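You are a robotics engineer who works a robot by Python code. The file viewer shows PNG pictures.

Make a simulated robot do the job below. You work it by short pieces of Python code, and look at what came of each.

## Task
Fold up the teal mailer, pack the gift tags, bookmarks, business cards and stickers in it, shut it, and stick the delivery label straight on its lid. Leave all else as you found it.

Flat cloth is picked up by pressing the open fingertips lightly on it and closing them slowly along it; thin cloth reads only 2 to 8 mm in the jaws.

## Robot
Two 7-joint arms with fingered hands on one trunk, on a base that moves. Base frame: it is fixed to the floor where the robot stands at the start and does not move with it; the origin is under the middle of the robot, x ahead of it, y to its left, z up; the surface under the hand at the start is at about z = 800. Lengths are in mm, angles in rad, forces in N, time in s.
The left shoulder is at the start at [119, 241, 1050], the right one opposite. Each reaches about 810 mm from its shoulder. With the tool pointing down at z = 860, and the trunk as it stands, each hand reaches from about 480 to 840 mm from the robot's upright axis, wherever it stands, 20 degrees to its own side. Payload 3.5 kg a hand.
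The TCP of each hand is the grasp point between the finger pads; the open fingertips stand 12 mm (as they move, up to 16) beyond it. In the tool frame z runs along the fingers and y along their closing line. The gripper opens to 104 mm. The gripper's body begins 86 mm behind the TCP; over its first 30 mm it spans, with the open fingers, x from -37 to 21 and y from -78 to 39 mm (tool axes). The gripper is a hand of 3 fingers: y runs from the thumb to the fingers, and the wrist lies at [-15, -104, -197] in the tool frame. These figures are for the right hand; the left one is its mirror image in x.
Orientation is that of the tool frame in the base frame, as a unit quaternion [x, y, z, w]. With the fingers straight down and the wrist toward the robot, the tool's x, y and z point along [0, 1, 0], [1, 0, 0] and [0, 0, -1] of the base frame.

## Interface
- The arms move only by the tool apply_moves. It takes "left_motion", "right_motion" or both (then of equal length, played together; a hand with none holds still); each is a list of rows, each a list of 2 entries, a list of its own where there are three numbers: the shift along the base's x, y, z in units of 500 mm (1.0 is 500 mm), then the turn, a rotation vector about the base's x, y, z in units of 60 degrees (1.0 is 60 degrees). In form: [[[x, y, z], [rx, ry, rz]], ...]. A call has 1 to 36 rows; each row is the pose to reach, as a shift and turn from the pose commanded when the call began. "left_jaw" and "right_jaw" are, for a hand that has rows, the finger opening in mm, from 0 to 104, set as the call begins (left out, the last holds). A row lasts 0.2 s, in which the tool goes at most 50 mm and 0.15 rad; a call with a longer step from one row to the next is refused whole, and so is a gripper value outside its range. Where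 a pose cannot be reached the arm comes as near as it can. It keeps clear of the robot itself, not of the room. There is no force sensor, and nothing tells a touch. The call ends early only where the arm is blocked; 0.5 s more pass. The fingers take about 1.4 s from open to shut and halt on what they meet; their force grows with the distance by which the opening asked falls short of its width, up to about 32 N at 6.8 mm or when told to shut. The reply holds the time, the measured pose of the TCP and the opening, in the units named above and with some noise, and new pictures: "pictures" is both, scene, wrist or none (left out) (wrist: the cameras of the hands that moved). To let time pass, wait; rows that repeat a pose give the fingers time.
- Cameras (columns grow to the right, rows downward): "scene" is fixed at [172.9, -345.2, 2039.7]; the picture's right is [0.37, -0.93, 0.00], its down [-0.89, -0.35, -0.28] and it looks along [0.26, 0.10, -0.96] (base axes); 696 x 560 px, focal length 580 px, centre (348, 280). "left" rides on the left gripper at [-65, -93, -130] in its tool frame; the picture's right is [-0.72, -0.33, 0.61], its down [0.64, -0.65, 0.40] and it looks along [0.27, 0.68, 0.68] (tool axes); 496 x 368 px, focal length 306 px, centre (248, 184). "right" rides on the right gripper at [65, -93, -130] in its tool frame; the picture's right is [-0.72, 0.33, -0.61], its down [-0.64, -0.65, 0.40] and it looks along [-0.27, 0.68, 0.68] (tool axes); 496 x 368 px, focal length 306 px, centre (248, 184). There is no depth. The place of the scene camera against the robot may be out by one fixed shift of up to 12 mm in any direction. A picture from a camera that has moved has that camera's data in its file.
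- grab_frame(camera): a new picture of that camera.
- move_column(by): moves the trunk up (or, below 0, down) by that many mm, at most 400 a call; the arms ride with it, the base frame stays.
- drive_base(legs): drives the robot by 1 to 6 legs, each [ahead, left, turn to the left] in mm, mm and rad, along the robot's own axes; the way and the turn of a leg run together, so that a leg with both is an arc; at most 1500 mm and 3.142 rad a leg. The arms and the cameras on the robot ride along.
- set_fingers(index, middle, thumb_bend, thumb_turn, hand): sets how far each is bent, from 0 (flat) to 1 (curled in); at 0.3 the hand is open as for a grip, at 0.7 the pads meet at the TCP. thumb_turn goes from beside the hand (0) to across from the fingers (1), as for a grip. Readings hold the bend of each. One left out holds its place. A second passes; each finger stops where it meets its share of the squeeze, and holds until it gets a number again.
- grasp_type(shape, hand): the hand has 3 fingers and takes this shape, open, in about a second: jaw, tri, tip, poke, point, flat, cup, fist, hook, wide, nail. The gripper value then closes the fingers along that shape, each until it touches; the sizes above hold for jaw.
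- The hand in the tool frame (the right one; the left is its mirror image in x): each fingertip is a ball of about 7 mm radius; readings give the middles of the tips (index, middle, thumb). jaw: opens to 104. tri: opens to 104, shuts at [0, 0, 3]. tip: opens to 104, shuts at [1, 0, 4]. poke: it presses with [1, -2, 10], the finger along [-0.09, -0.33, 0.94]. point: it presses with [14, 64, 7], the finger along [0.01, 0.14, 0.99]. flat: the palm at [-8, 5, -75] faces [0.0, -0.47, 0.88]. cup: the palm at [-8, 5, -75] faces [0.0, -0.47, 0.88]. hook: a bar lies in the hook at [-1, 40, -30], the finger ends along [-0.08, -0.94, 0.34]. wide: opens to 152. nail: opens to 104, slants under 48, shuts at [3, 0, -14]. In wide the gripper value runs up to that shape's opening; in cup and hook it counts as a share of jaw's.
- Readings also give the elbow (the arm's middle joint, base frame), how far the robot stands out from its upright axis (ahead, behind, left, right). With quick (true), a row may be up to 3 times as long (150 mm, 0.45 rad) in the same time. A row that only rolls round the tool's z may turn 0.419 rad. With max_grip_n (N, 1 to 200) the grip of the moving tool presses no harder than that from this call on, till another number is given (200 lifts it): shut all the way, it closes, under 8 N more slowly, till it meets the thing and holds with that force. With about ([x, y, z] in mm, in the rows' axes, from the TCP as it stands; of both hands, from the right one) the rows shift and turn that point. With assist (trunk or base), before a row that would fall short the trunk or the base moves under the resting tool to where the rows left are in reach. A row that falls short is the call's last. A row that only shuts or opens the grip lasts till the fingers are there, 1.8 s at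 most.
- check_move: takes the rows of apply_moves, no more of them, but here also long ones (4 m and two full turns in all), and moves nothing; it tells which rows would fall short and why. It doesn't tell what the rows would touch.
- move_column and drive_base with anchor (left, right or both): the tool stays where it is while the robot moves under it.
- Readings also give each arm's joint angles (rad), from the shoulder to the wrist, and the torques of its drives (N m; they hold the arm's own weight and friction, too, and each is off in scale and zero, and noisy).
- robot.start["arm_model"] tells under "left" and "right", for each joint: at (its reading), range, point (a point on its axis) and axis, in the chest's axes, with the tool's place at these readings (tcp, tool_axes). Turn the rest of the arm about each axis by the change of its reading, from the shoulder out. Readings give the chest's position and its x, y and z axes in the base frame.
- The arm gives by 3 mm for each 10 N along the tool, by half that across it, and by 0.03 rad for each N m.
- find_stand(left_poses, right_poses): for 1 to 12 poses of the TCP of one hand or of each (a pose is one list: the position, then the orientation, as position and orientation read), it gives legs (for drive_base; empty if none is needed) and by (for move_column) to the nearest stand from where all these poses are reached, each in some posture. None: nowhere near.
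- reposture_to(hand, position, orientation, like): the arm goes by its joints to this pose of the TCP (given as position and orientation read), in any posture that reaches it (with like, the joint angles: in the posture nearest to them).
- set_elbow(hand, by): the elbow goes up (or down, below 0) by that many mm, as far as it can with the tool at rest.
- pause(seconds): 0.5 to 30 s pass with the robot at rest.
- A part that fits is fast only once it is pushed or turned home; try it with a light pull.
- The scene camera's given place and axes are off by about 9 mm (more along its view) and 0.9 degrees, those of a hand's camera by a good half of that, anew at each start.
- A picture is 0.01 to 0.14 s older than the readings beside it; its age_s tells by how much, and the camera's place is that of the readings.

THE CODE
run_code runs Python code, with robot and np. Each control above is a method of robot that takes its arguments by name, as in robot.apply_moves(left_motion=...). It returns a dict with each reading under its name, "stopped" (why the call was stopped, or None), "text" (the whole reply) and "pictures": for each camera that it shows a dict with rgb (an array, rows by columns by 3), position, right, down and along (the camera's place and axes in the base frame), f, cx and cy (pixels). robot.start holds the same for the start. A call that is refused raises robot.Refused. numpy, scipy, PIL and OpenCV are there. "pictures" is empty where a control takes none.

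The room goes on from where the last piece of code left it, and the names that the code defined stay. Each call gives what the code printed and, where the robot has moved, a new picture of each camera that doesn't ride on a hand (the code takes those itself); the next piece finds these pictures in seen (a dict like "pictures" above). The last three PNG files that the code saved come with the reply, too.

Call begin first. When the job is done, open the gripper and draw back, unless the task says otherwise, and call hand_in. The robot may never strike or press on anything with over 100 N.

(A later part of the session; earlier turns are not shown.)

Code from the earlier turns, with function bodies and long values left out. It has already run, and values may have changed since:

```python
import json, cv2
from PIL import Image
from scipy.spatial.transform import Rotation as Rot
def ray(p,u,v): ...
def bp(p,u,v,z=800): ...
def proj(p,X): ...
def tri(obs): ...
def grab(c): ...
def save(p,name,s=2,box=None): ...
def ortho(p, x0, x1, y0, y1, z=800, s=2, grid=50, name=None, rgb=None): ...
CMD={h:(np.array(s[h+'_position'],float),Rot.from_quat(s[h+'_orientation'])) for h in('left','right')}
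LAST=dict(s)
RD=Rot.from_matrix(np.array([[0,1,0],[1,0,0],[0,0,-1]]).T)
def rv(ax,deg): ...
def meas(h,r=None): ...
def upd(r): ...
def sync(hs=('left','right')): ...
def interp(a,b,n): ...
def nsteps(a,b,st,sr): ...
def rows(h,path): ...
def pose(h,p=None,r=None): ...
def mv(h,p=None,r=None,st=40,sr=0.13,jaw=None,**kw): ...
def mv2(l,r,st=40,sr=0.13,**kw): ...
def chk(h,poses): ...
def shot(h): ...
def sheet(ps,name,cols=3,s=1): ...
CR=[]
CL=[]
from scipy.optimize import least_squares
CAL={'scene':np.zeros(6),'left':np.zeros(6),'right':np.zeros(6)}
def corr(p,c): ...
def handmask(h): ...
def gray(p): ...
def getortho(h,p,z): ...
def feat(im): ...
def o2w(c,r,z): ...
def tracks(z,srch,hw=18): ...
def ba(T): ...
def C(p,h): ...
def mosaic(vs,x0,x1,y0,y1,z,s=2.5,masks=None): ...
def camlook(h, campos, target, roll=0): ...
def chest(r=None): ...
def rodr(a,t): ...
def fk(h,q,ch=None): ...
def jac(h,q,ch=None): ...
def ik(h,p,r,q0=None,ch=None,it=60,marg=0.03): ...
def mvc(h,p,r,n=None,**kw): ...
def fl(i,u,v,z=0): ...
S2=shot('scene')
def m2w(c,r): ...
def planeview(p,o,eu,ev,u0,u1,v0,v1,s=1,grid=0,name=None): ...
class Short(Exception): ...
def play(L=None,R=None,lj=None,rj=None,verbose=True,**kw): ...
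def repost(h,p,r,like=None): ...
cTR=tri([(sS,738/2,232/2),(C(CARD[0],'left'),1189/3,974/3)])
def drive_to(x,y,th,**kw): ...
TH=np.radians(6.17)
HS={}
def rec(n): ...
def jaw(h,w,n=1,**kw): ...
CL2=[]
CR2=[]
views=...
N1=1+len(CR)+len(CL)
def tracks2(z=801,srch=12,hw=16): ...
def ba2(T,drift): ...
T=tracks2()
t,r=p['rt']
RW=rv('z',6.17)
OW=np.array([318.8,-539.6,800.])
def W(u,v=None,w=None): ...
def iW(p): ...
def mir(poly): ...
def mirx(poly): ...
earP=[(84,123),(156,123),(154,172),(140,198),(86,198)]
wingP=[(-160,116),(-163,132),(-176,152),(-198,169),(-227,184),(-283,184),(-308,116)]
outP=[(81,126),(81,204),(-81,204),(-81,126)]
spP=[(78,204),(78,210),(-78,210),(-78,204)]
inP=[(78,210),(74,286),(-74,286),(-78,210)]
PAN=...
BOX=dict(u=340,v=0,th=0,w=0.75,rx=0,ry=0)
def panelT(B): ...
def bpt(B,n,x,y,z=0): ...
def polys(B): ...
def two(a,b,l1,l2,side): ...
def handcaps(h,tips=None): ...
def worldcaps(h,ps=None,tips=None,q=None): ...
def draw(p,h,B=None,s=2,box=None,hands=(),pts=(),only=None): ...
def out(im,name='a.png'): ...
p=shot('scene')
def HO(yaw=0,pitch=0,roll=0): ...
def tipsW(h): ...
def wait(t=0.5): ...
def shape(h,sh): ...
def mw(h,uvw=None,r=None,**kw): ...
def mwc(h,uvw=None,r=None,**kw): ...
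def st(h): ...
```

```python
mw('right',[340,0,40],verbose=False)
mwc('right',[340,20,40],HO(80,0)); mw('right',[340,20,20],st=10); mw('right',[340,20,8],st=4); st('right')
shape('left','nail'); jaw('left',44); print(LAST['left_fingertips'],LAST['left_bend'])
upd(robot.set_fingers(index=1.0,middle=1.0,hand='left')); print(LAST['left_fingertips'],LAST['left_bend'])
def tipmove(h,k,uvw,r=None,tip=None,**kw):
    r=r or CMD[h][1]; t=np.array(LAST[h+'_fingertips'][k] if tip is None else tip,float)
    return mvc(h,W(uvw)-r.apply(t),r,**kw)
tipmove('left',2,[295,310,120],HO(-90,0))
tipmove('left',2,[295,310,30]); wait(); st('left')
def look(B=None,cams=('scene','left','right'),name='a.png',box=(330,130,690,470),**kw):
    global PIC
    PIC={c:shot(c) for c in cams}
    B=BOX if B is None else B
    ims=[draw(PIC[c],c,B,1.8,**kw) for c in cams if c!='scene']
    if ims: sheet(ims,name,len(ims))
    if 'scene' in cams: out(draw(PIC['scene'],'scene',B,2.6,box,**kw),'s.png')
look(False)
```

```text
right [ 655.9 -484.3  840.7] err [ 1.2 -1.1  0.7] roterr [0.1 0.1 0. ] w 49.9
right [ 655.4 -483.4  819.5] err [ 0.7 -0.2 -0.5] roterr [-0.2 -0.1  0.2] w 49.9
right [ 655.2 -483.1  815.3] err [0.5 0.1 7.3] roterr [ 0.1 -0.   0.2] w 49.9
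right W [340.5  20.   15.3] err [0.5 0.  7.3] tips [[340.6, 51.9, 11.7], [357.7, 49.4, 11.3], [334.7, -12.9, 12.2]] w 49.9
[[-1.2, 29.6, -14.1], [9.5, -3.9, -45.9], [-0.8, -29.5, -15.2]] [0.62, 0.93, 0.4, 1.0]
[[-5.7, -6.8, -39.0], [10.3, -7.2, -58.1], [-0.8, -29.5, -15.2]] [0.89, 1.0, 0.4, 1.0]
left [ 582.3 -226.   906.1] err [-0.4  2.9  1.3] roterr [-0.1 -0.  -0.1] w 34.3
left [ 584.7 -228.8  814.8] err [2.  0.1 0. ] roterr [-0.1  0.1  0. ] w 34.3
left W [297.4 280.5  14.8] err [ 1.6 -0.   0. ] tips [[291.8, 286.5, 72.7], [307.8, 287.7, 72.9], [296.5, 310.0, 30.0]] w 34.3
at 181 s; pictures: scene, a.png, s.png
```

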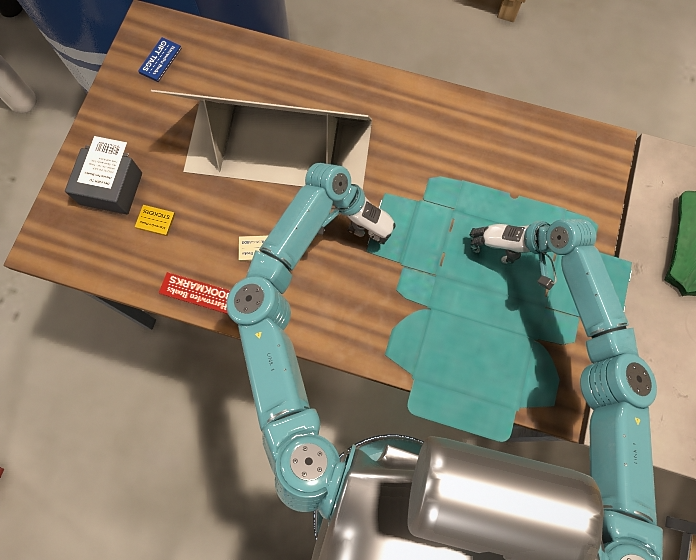

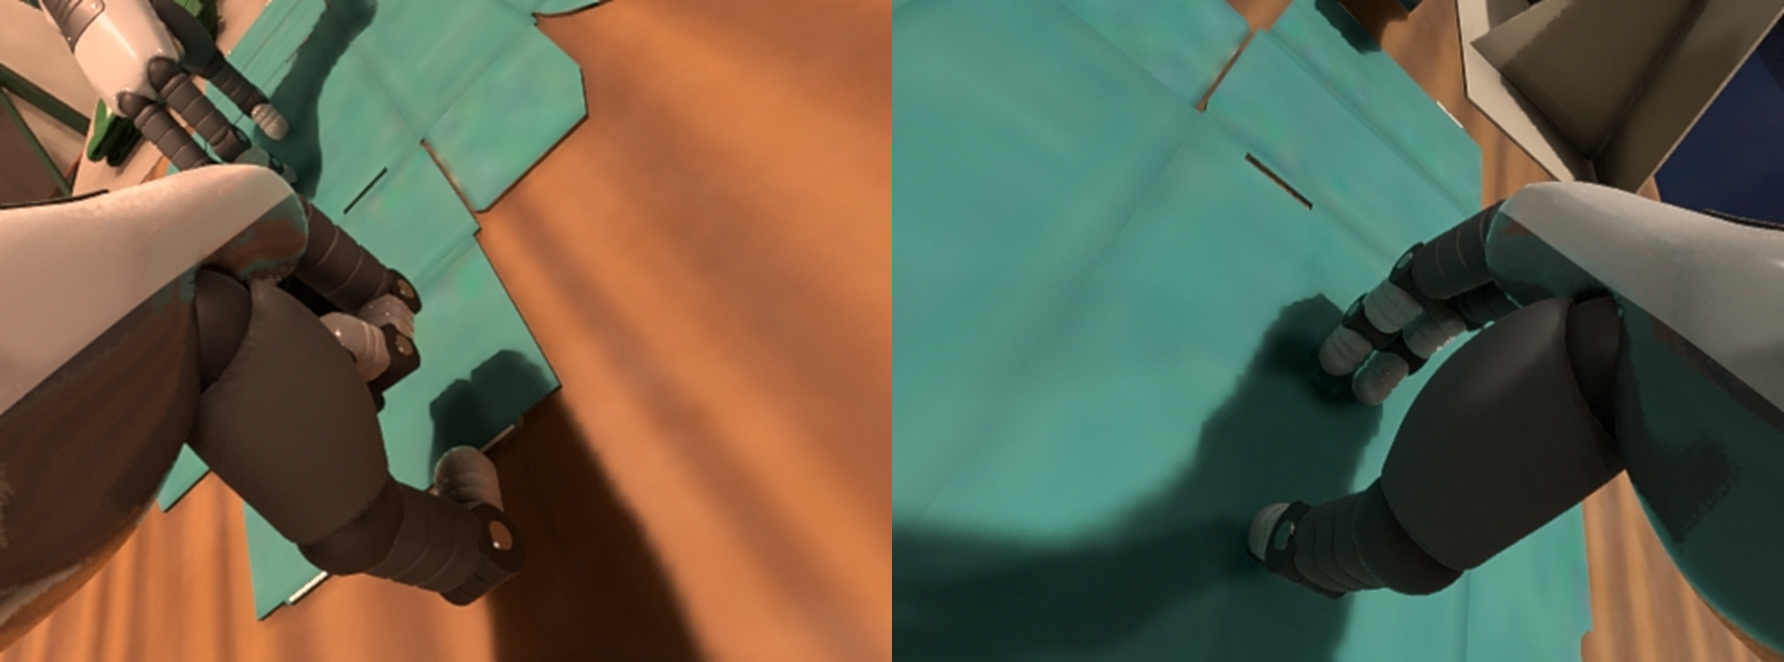

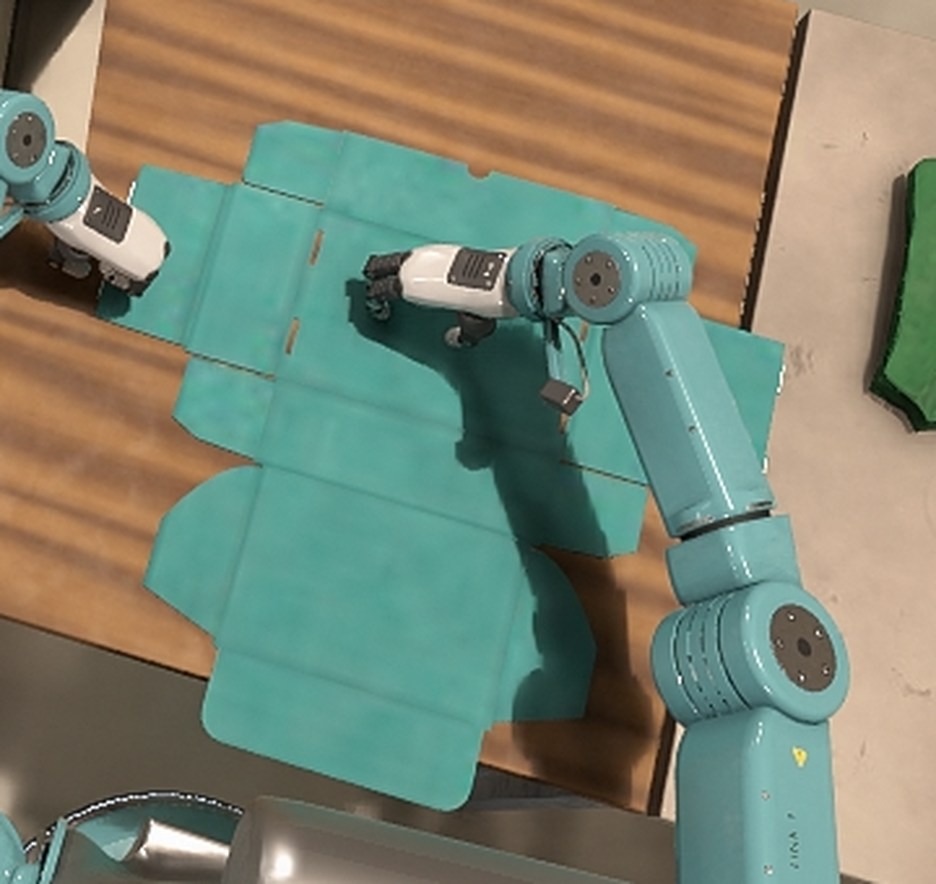

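```python
TT=np.array(LAST['left_fingertips'][2])
def tm(h,uvw,tip,r=None,**kw):
    r=r or CMD[h][1]; return mv(h,W(uvw)-r.apply(tip),r,verbose=False,**kw)
tm('left',[332,308,30],TT,st=15)
for w in (16,12,10,9,8,7,6):
    tm('left',[332,308,w],TT,st=6); print(w,tipsW('left')[2],LAST['left_fingertips'][2],LAST['left_joint torques'])
    if tipsW('left')[2][2]-w>2.5: break
```

```text
16 [332.7 307.2  17.2] [-0.8, -29.5, -15.2] [14.33, 0.41, 4.01, 1.72, 0.41, 0.1, 0.08]
12 [333.4 307.   10.6] [-0.8, -29.5, -15.2] [15.19, 0.33, 4.1, 1.49, 0.39, 0.02, 0.07]
10 [332.3 307.6   9.7] [-0.8, -29.5, -15.2] [14.36, 1.29, 4.03, 1.96, 0.45, 0.08, 0.11]
9 [333.7 307.6   8.8] [-0.8, -29.5, -15.2] [15.13, 0.34, 4.08, 1.73, 0.47, 0.02, 0.12]
8 [333.4 307.5   8.6] [-0.8, -29.5, -15.2] [13.87, 1.25, 3.88, 1.82, 0.38, 0.03, 0.22]
7 [333.7 307.8   8.4] [-0.8, -29.5, -15.2] [13.56, 0.79, 3.1, 1.69, 0.12, 0.27, 0.1]
6 [331.8 309.7   8.5] [-2.4, -30.6, -14.9] [12.87, -0.34, 3.06, 1.62, 0.07, 0.47, -0.02]
at 187 s; pictures: scene
```

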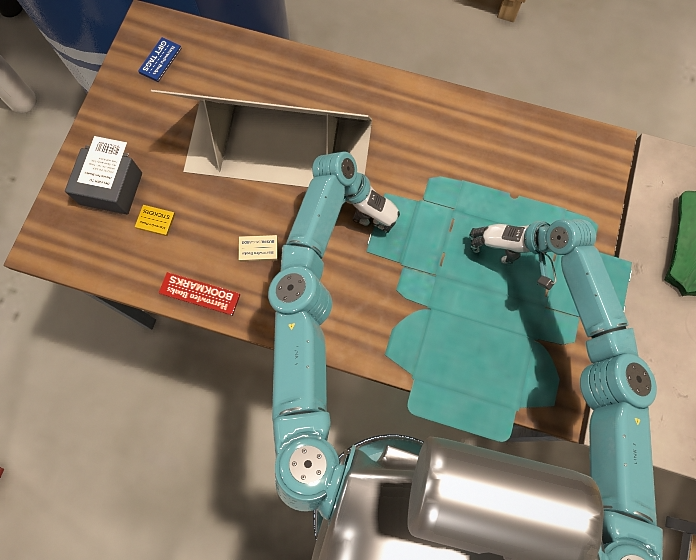

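```python
for v in (302,298,295,292,289,286,283):
    tm('left',[332,v,6.5],TT,st=3); t=tipsW('left')[2]; print(v,t,LAST['left_fingertips'][2],LAST['left_joint torques'])
    if t[1]-v>7: break
look(False)
```

```text
302 [334.3 304.4   7.3] [-1.2, -30.0, -15.0] [13.1, -0.2, 3.28, 1.95, 0.38, 0.16, 0.08]
298 [334.1 299.7   8.4] [-1.2, -30.0, -15.0] [13.2, -0.08, 3.59, 1.81, 0.43, 0.12, 0.08]
295 [333.  297.    8.4] [-1.2, -30.0, -15.0] [12.61, 0.34, 3.44, 1.8, 0.38, -0.05, 0.11]
292 [332.  293.5   8.5] [-1.2, -30.0, -15.0] [12.37, 0.29, 3.69, 2.01, 0.42, -0.08, 0.13]
289 [331.5 293.1   6.9] [-0.6, -29.9, -14.0] [12.46, -1.44, 3.57, 2.22, 0.97, -0.23, 0.21]
286 [332.1 289.8   9.2] [-1.0, -30.8, -14.7] [11.58, -3.57, 3.45, 3.11, 1.28, -0.06, 0.1]
283 [332.2 287.    9.9] [-1.0, -30.8, -14.7] [11.81, -3.96, 3.87, 3.24, 1.27, 0.17, 0.23]
at 192 s; pictures: scene, a.png, s.png
```

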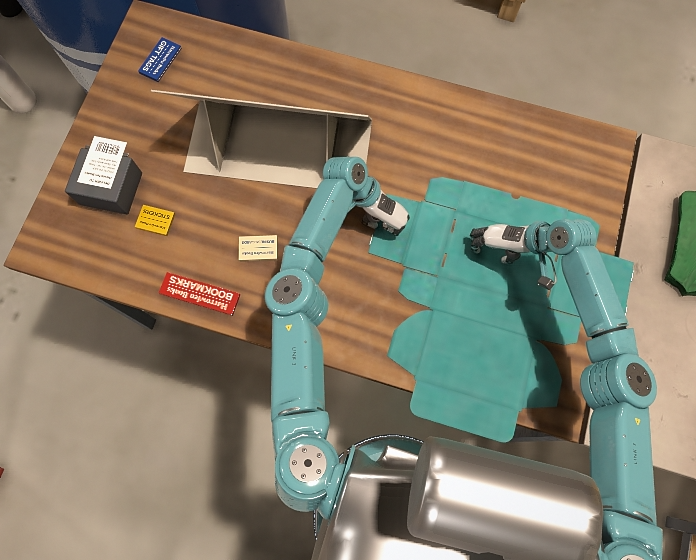

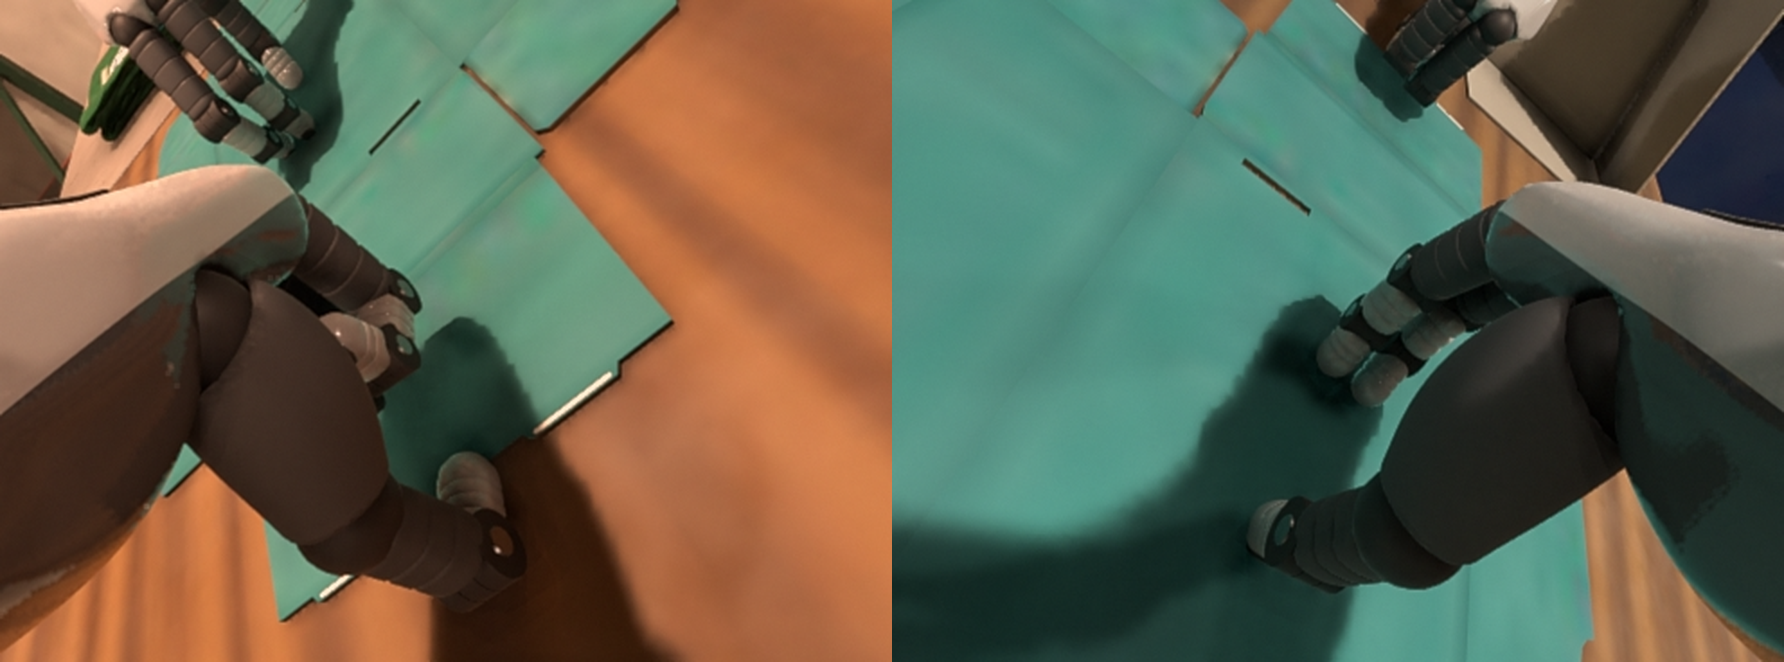

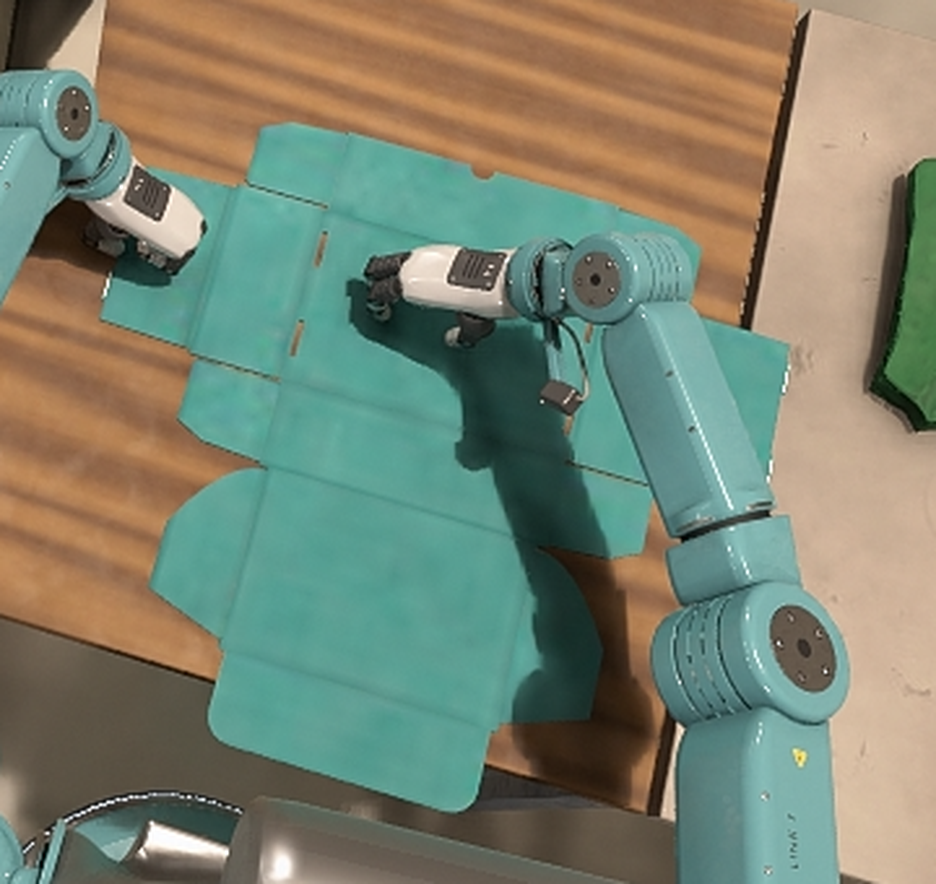

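```python
path=[(W([332,v,w])-CMD['left'][1].apply(TT),CMD['left'][1]) for v,w in((283,9),(282.5,12),(282,15),(281.5,19),(281,24),(280,30))]
play(L=path); print(tipsW('left')[2],LAST['left_joint torques'])
look(False)
```

```text
left [ 621.6 -251.8  814.5] err [-1.1  3.  -0.3] roterr [0.1 0.1 0.4] w 35.6
[329.8 285.9  28. ] [14.86, -1.78, 5.06, 3.04, 1.28, 0.44, 0.22]
at 194 s; pictures: scene, a.png, s.png
```

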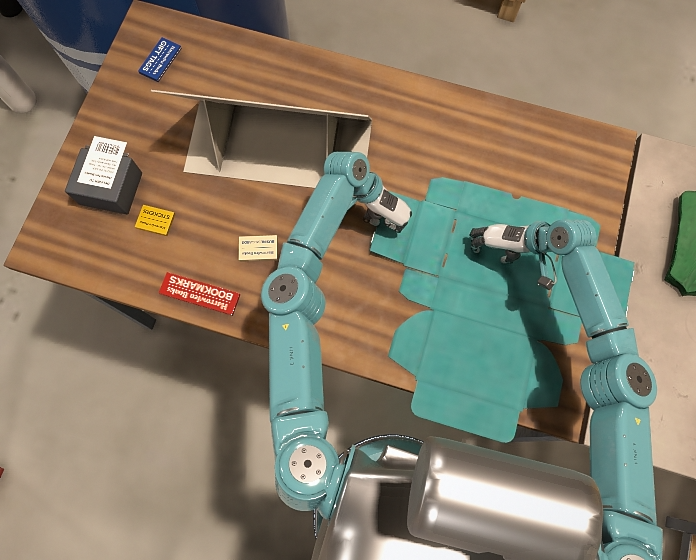

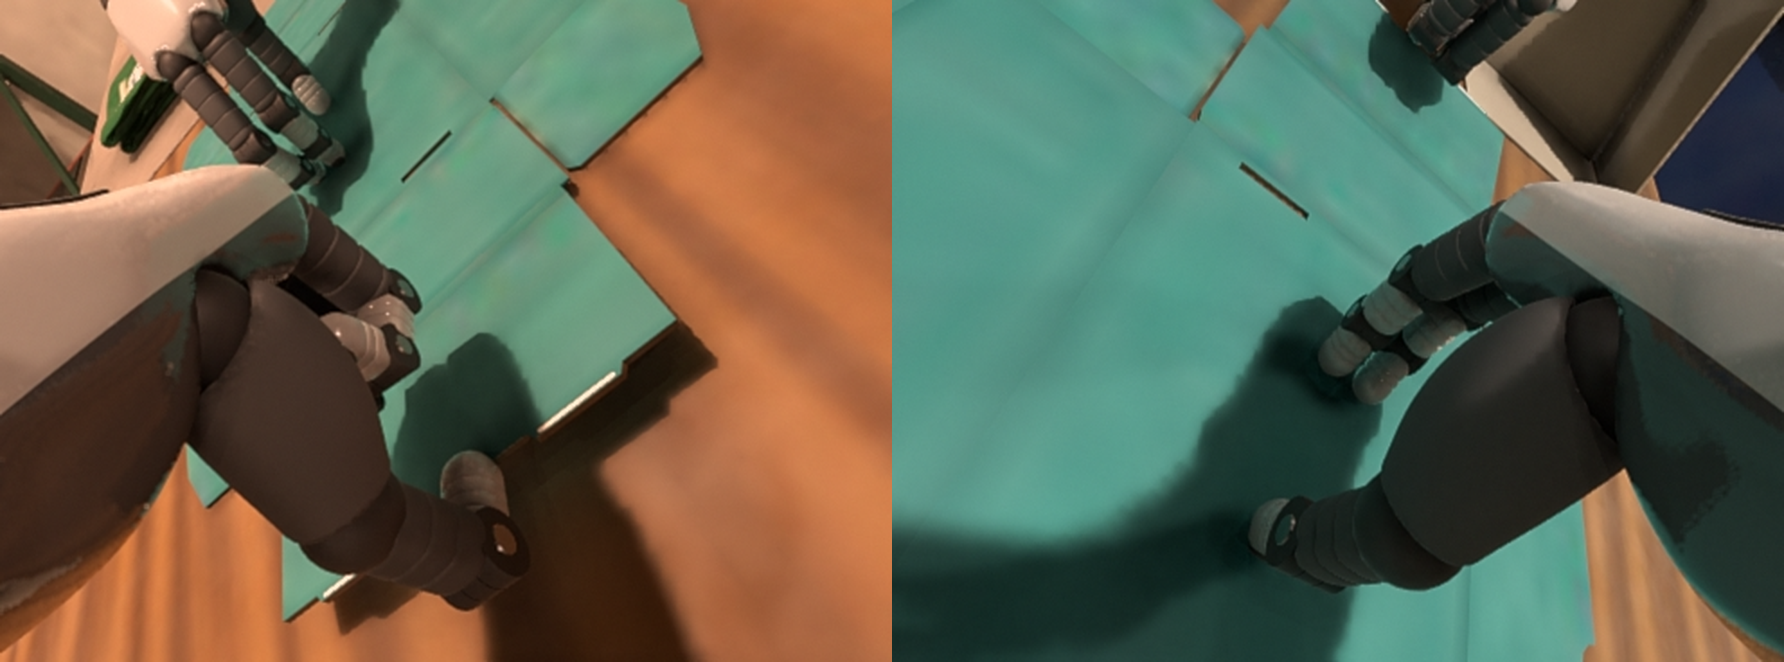

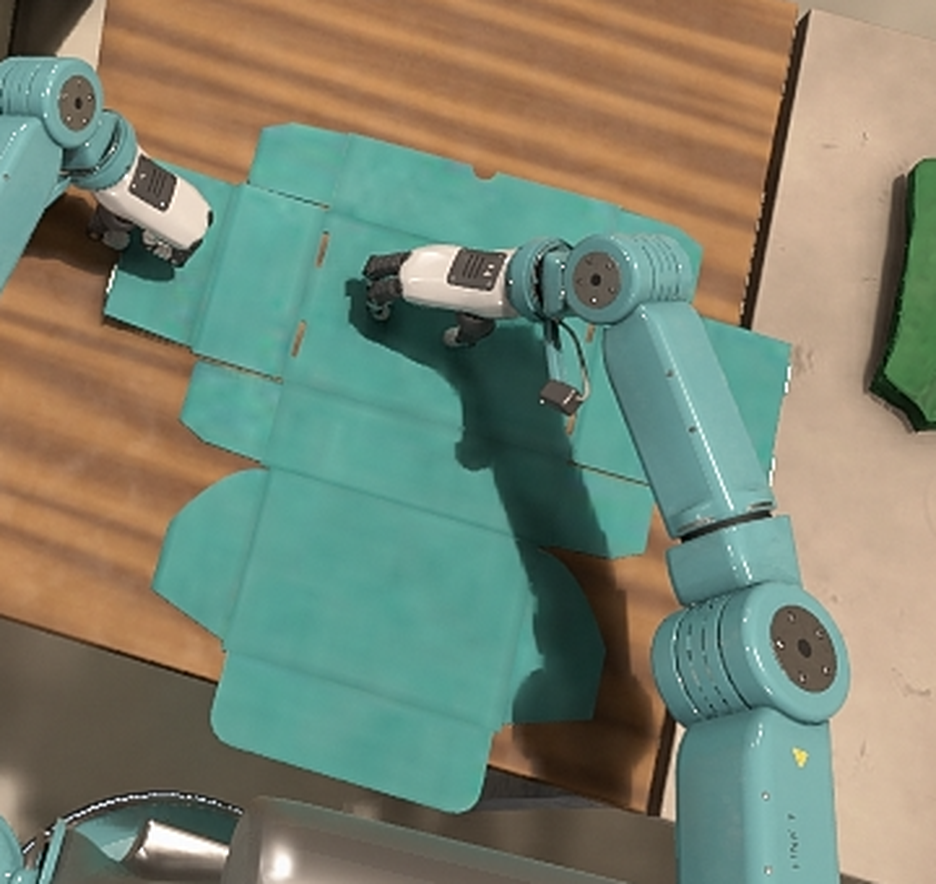

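```python
def tpath(h,pts,tip,r=None):
    r=r or CMD[h][1]
    return [(W(p)-r.apply(tip),r) for p in pts]
def P1(h,path,**kw): return play(**{('L' if h=='left' else 'R'):path},**kw)
pts=[(332,200+83*np.cos(a),5+83*np.sin(a)) for a in np.radians(np.arange(22,56,5))]
P1('left',tpath('left',pts,TT)); print(pts[-1],tipsW('left')[2],LAST['left_joint torques'])
BOX.update(v=-8,oL=0,sL=22,iL=22)
look()
```

```text
left [ 626.2 -283.4  855.5] err [0.3 0.1 0.3] roterr [-0.1 -0.   0. ] w 34.2
(332, np.float64(251.09990245202965), np.float64(70.40489254935792)) [332.5 251.8  69.6] [14.18, 1.03, 5.25, 1.84, 0.48, 0.22, 0.09]
at 196 s; pictures: scene, a.png, s.png
```

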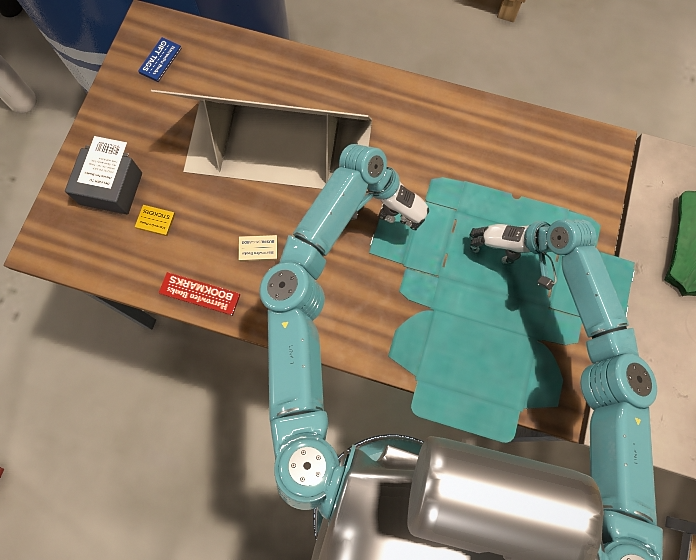

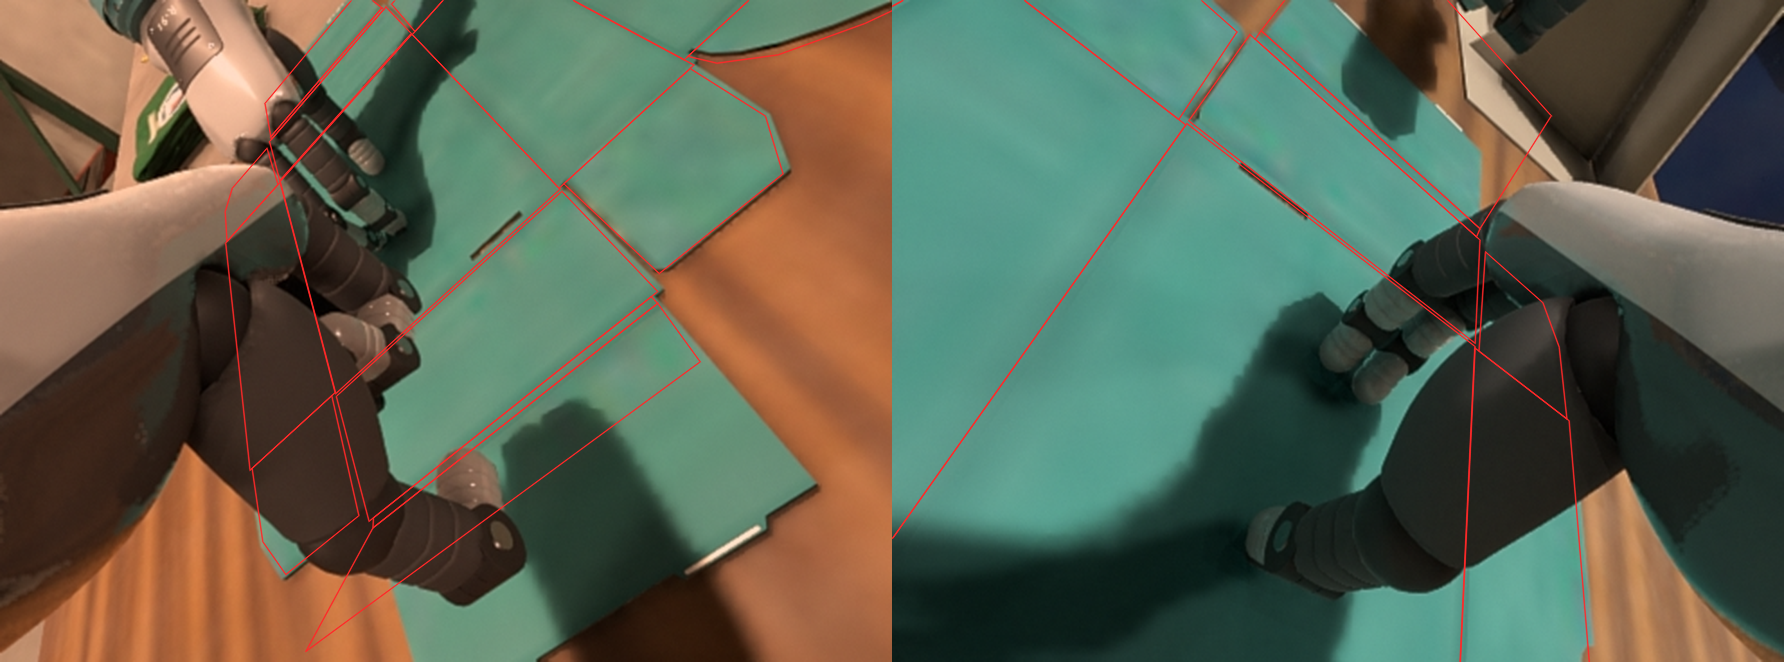

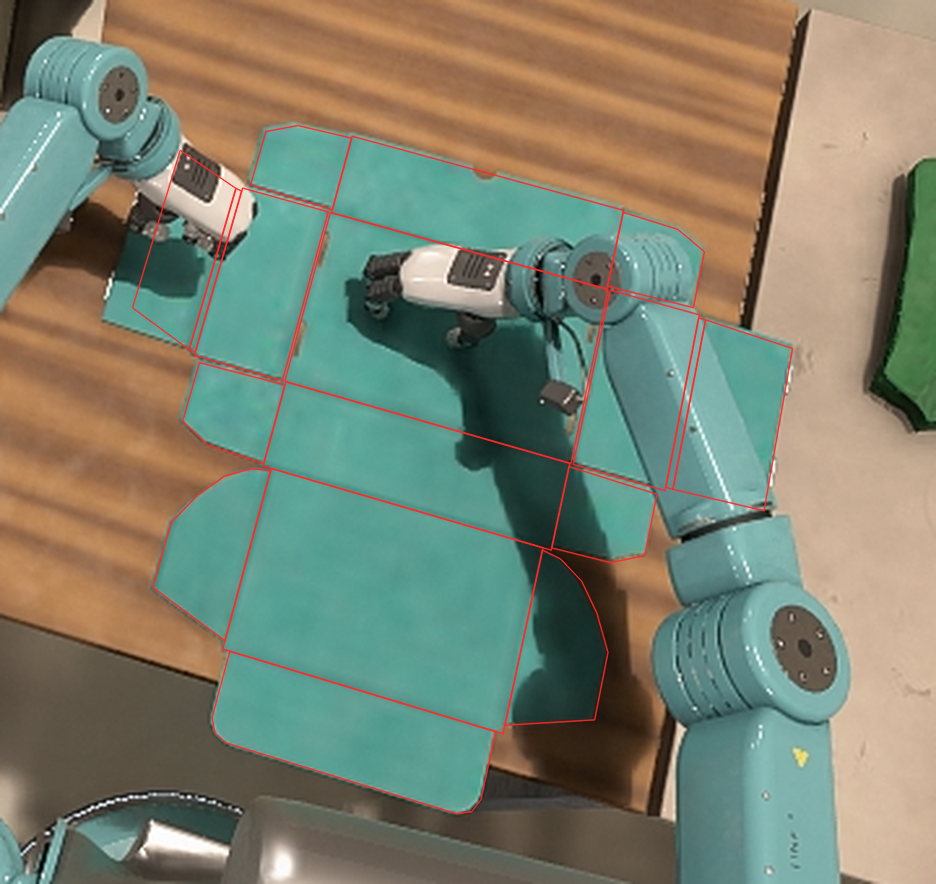

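```python
tm('left',[332,300,50],TT,st=25); tm('left',[332,298,15],TT,st=15); tm('left',[332,296,6.5],TT,st=4)
tm('left',[332,280,6.5],TT,st=3); print(tipsW('left')[2],LAST['left_joint torques'])
def arcpts(u,cv,cw,spec,sgn=1,da=4):
    a=np.arange(spec[0][0],spec[-1][0]+1e-6,da); r=np.interp(a,[x[0] for x in spec],[x[1] for x in spec])
    return [(u,cv+sgn*ri*np.cos(np.radians(ai)),cw+ri*np.sin(np.radians(ai))) for ai,ri in zip(a,r)]
# nail edge sits about 6 ahead of and 7.5 below the tip's middle
pts=arcpts(332,200+6,1+7.5,[(2,74),(34,70)])
P1('left',tpath('left',pts,TT)); print(pts[-1],tipsW('left')[2],LAST['left_joint torques'])
BOX.update(v=-10,oL=0,sL=17,iL=17)
look()
```

```text
[332.9 285.3   8.7] [11.68, -3.73, 3.45, 3.3, 1.24, 0.05, 0.23]
left [ 626.  -272.6  833.6] err [ 1.5 -1.9  1.2] roterr [-0.  0.  0.] w 34.4
(332, np.float64(264.0326300788529), np.float64(47.643503242952285)) [333.6 262.7  48.3] [14.27, 0.77, 5.12, 2.05, 0.48, 0.18, 0.14]
at 203 s; pictures: scene, a.png, s.png
```

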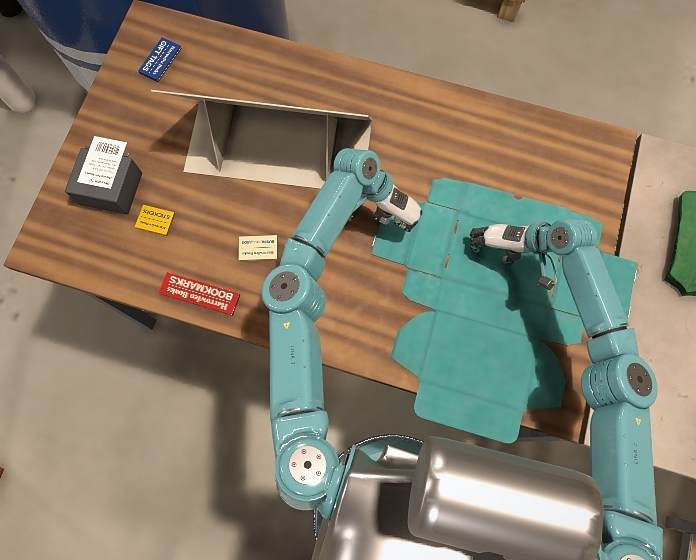

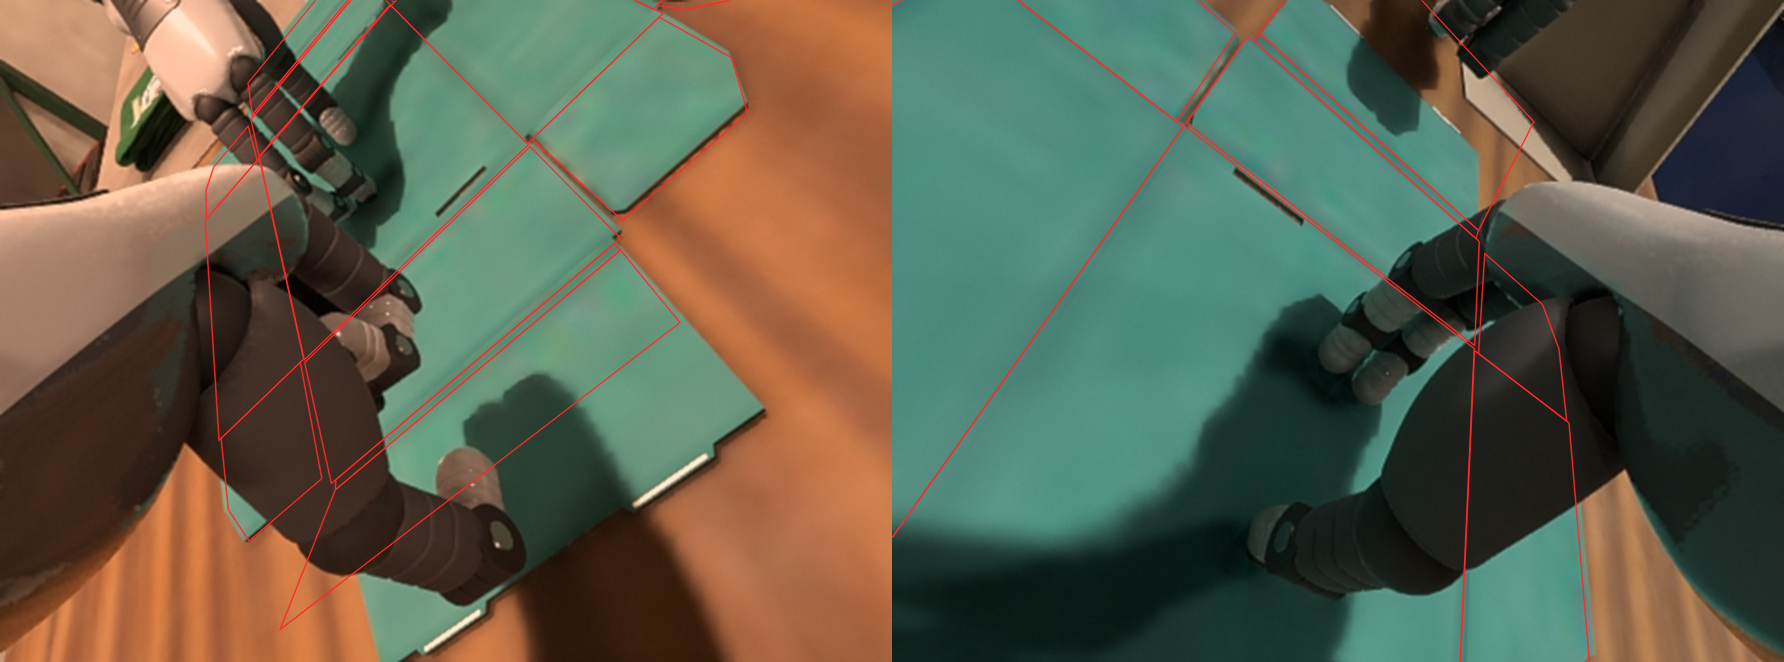

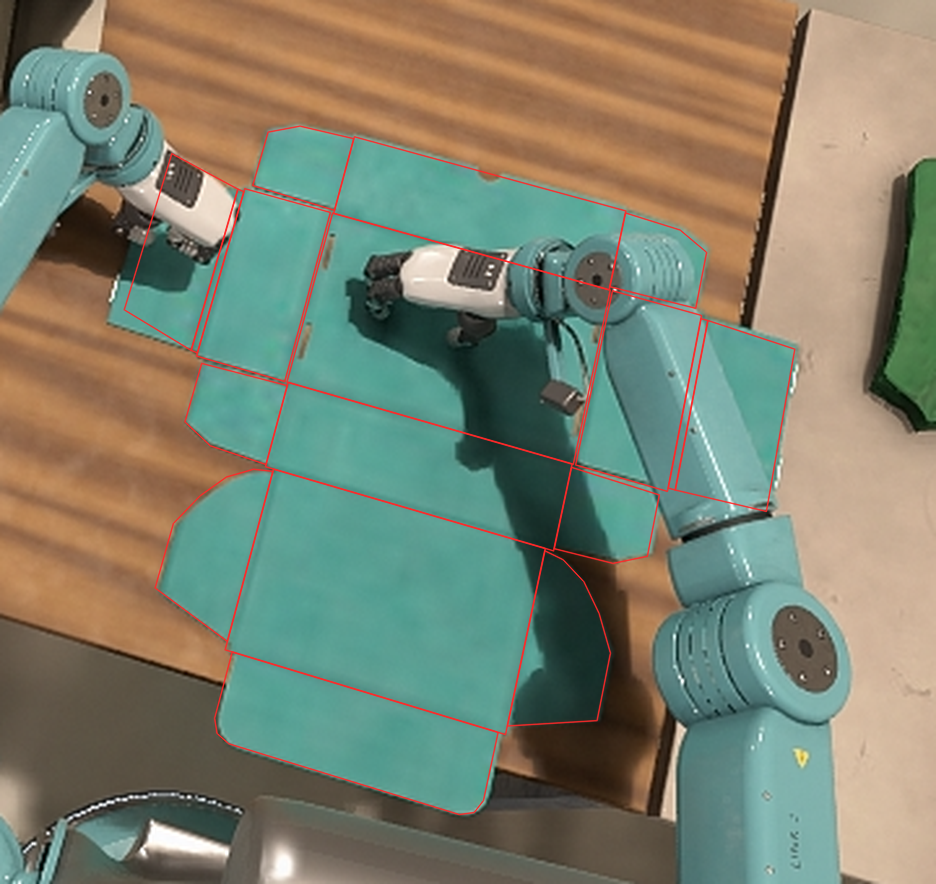

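```python
tm('left',[300,305,90],TT,st=25)
shape('left','jaw'); jaw('left',40); upd(robot.set_fingers(index=1.0,middle=1.0,hand='left')); wait(); print(LAST['left_fingertips'],LAST['left_bend'])
TT=np.array(LAST['left_fingertips'][2])
BOX.update(v=-11,oL=0,sL=0,iL=0)
pa=[(W([330,285,20])-HO(-90,pt).apply(TT),HO(-90,pt)) for pt in (5,-10,-25,-40,-50)]
for q in pa:
    qq,e1,e2=ik('left',*q); P=fk('left',qq)[2]; print(e1.round(1),e2.round(1),iW(P[6]),iW(P[5]),iW(P[3]))
print(iW([681,-162,802]),iW([568,242,802]),iW([691.8,-80,802]),iW(cTR[0]))
```

```text
[[-3.2, -17.5, -24.9], [10.1, -19.7, -42.3], [-0.4, -28.2, 3.7]] [0.85, 0.92, 0.48, 1.0]
0.0 0.0 [345.5 314.4 180.1] [345.5 343.5 226.8] [ 68.  378.8 236.9]
0.2 0.0 [345.3 354.8 167.1] [345.3 395.  204.6] [ 67.2 376.7 229.8]
7.7 0.5 [337.4 388.1 147. ] [336.9 436.5 173. ] [ 72.7 362.1 227.6]
27.3 1.2 [315.7 408.6 126.1] [314.  462.  139.1] [ 50.5 388.4 198.1]
40.3 2.1 [302.7 417.8 109.5] [300.1 472.6 113.5] [ 40.9 393.1 182.8]
[400.7 336.5   2. ] [331.8 750.3   2. ] [420.2 416.8   2. ] [443.1 340.4 260.9]
at 209 s; pictures: scene
```

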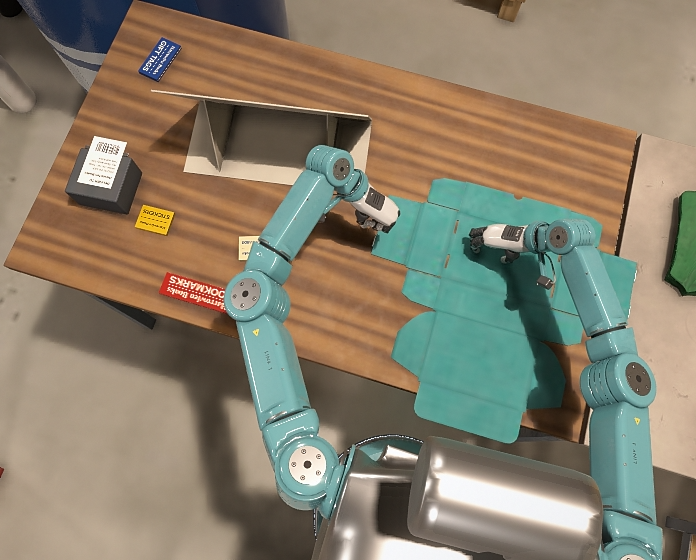

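```python
mw('right',[340,20,60],verbose=False)
mv2((W(200,250,200),HO(-20,0)),(W(220,-150,200),HO(20,0)))
def base_to(u,v,th=0,**kw):
    p=W(u,v,0); r=drive_to(p[0],p[1],TH+np.radians(th),**kw); x=LAST['robot x, y, heading']; print('base W',iW([x[0],x[1],800]),np.degrees(x[2]-TH))
base_to(-470,0)
r=upd(robot.move_column(by=-50)); sync(); print(r['chest position'],r['chest axes'][0],r['trunk travel left (down, up)'])
shape('left','jaw'); jaw('left',90)
st('left');st('right')
```

```text
left [ 490.4 -270.6  999.9] err [-0.4 -1.  -0.1] roterr [-0.1 -0.1  0.1] w 50.1
right [ 553.3 -666.9 1002.3] err [-0.3 -1.8  2.3] roterr [-0.4  0.2  0.2] w 50.4
drive None [-150.1, -592.7, 0.09] [592.0, 240.0, 573.0, 519.0]
base W [-471.9   -2.4    0. ] -1.0133798438225914
[-54.0, -584.2, 1060.7] [0.9582, 0.088, -0.2723] [-154.0, 600.0]
left W [ 29.4 230.2 149. ] err [ 1.  1. -1.] tips [[73.1, 208.1, 143.4], [81.9, 222.8, 145.3], [-19.0, 248.5, 145.4]] w 94.0
right W [  47.7 -169.8  153.1] err [-0.3  1.  -0.3] tips [[76.3, -153.1, 148.8], [81.5, -169.1, 149.3], [16.9, -180.7, 150.8]] w 50.4
at 218 s; pictures: scene
```

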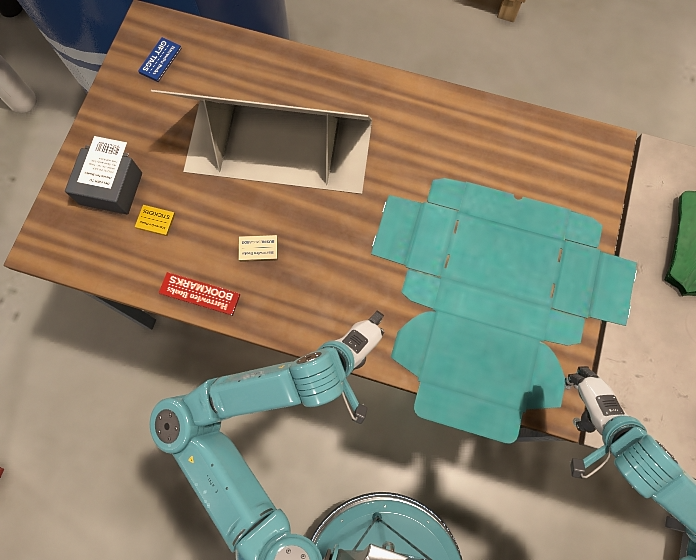

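```python
def tealness(rgb):
    a=rgb.astype(np.float32); return (a[...,1]-a[...,0])/(a.sum(2)/3+20)
def fitflat(B,p=None,keys=('u','v','th'),only=None,h='scene',rng=(12,6,3)):
    p=p or shot(h); q=C(p,h); T_=cv2.GaussianBlur(tealness(p['rgb']),(0,0),0.6); B=dict(B)
    from scipy.ndimage import map_coordinates
    # outline samples in flat coordinates
    from matplotlib.path import Path
    return None
def outline():
    S=[]
    allp={n:np.array(PAN[n][3],np.float32) for n in PAN}
    for n,P in allp.items():
        cen=P.mean(0)
        for i in range(len(P)):
            a,b=P[i],P[(i+1)%len(P)];L=np.linalg.norm(b-a)
            nr=np.array([(b-a)[1],-(b-a)[0]])/L
            if nr@((a+b)/2-cen)<0: nr=-nr
            for t in np.arange(4,L-3,8):
                x=a+(b-a)*t/L; y=x+nr*8
                if not any(cv2.pointPolygonTest(Q,(float(y[0]),float(y[1])),True)>-2 for m,Q in allp.items() if m!=n): S.append((n,x,nr))
    return S
OUTL=outline()
from scipy.ndimage import map_coordinates
def fitflat(B,p=None,keys=('u','v','th'),only=None,h='scene',rng=(12,6,3,3)):
    p=p or shot(h); q=C(p,h); T_=tealness(p['rgb']); B=dict(B)
    S=[x for x in OUTL if only is None or x[0] in only]
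    def pts(B):
        Tm=panelT(B); a=np.array([Tm[n][0]@[x[0],x[1],0.75]+Tm[n][1] for n,x,nr in S]); b=np.array([Tm[n][0]@[x[0]+nr[0],x[1]+nr[1],0.75]+Tm[n][1] for n,x,nr in S]); return proj(q,a),proj(q,b)
    for R_ in rng:
        a,b=pts(B); nr=(b-a);nr/=np.linalg.norm(nr,axis=1)[:,None]
        t=np.arange(-R_-2,R_+2.01,0.25); xy=a[:,None]+t[None,:,None]*nr[:,None]
        pr=map_coordinates(T_,[xy[...,1]-.5,xy[...,0]-.5],order=1)
        g=pr[:,:-8]-pr[:,8:]; k=g.argmax(1); ok=(g.max(1)>0.25)
        tg=a+nr*t[k+4][:,None]
        def res(x):
            B2=dict(B);B2.update(zip(keys,x)); return (((pts(B2)[0]-tg)*nr).sum(1))[ok]
        r=least_squares(res,[B.get(k,0.)+1e-3 for k in keys],loss='cauchy',f_scale=max(0.5,R_/4),diff_step=None,x_scale=1.0); B.update(zip(keys,map(float,r.x)))
    print('fit',{k:round(B[k],1) for k in keys},'n',ok.sum(),'med',np.median(np.abs(r.fun)).round(2)); return B
BOX=fitflat(BOX)
def about(ps,c,axis,deg):
    Rr=rv(axis,deg+1e-9); return (c+Rr.apply(ps[0]-c),Rr*ps[1])
for yaw,pt in((-45,-75),(-30,-75),(-60,-75),(-45,-90)):
    g=(bpt(BOX,'tuck',-362,70),HO(yaw,pt)); c=bpt(BOX,'base',-81,0); ax=bpt(BOX,'base',-81,1)-c
    path=interp(CMD['left'],(g[0]+RW.apply([-50,50,0]),g[1]),12)+[g]+[about(g,c,ax,a) for a in range(10,111,10)]
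    print(yaw,pt,robot.check_move(left_motion=rows('left',path))['text'][:250])
```

```text
fit {'u': 340.5, 'v': -11.3, 'th': 0.4} n 254 med 0.69
-45 -75 left hand would fall short: row 3, 4, 5, 6, 7, 8, 9, 10, 11, 12, 13, 14, 15, 16, 22, 23, 24 (row 3: joint 4 at its end (1 is at the shoulder); short by 7.0 mm and 0.035 rad; no clear posture reaches the last pose from here; it does with the base 200.
-30 -75 left hand would fall short: row 3, 4, 5, 6, 7, 8, 9, 10, 11, 12, 13, 14, 15, 16, 17, 22, 23, 24 (row 3: joint 4 at its end (1 is at the shoulder); short by 13.0 mm and 0.07 rad; no clear posture reaches the last pose from here; it does with the base 
-60 -75 left hand would fall short: row 4, 5, 6, 7, 8, 9, 10, 23, 24 (row 4: joint 4 at its end (1 is at the shoulder); short by 10.0 mm and 0.052 rad; no clear posture reaches the last pose from here; it does with the base 200.0 mm ahead and 0.0 to the left
-45 -90 left hand would fall short: row 3, 4, 5, 6, 7, 8, 9, 10, 11, 12, 13, 14, 15, 16, 17, 23, 24 (row 3: joint 4 at its end (1 is at the shoulder); short by 13.0 mm and 0.087 rad; no clear posture reaches the last pose from here; it does with the base 200
at 218 s; pictures: scene
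```

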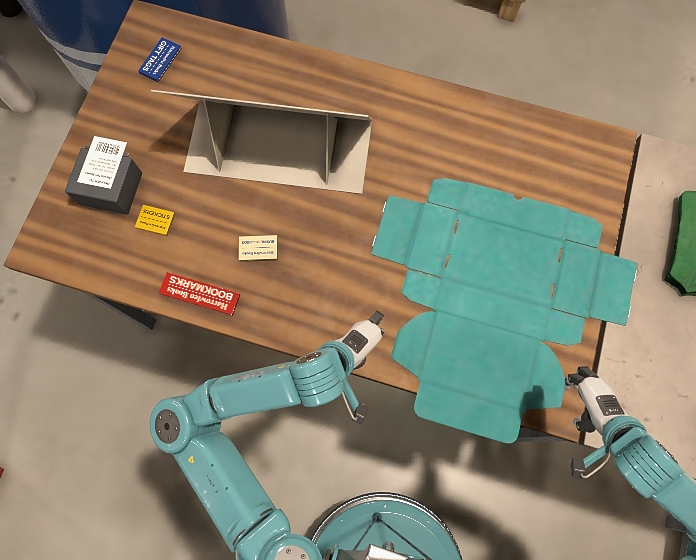

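```python
for yaw,pt in((-65,-75),(-70,-75),(-65,-65)):
    g=(bpt(BOX,'tuck',-364,88),HO(yaw,pt)); c=bpt(BOX,'base',-81,0); ax=bpt(BOX,'base',-81,1)-c
    p1=(W(-40,200,120),HO(yaw,-30)); p2=(g[0]+RW.apply([-25,60,0]),g[1])
    path=interp(CMD['left'],p1,8)+interp(p1,p2,8)+[g]+[about(g,c,ax,a) for a in range(10,101,10)]
    print(yaw,pt,robot.check_move(left_motion=rows('left',path))['text'][:200])
    for n,a,b,r_ in worldcaps('left',g,[[-6,7,4],[11,7,4],[0,-8,3]],ik('left',*g)[0]): print('   ',n,iW(a),iW(b),r_)
    break
```

```text
-65 -75 left hand would fall short: row 27 (row 27: the arm is stretched; short by 42.0 mm and 0.14 rad; no clear posture reaches the last pose from here; it does with the base 100.0 mm ahead and 0.0 to the l
    f0 [-61.8 133.7  49.5] [-40.4  92.1  38.4] 9
    f0tip [-40.4  92.1  38.4] [-27.2  66.5   6.5] 7.5
    f1 [-43.7 142.1  49.5] [-23.9  99.8  38.5] 9
    f1tip [-23.9  99.8  38.5] [-11.8  73.7   6.5] 7.5
    th [-72.4 153.9   2.8] [-53.  121.7 -16. ] 13
    thtip [-53.  121.7 -16. ] [-23.8  73.5  -7.8] 7.5
    palm [-64.4 139.2  45.9] [-85.9 185.4 -17. ] 14
    palm [-43.5 148.9  45.9] [-65.1 195.2 -17. ] 14
    wrist [-76.5 222.  -21.6] [-102.3  277.4  -48.7] 34
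    cam [-148.1  186.3  -56.3] [-109.9  234.4  -38.6] 17
    wr2 [-80.9 231.6 -28.6] [-102.4  277.9  -49.2] 42
    fore [-102.4  277.9  -49.2] [-306.3  446.5   42.1] 52
    upper [-306.3  446.5   42.1] [-352.   235.9  255.1] 60
at 218 s; pictures: scene
```

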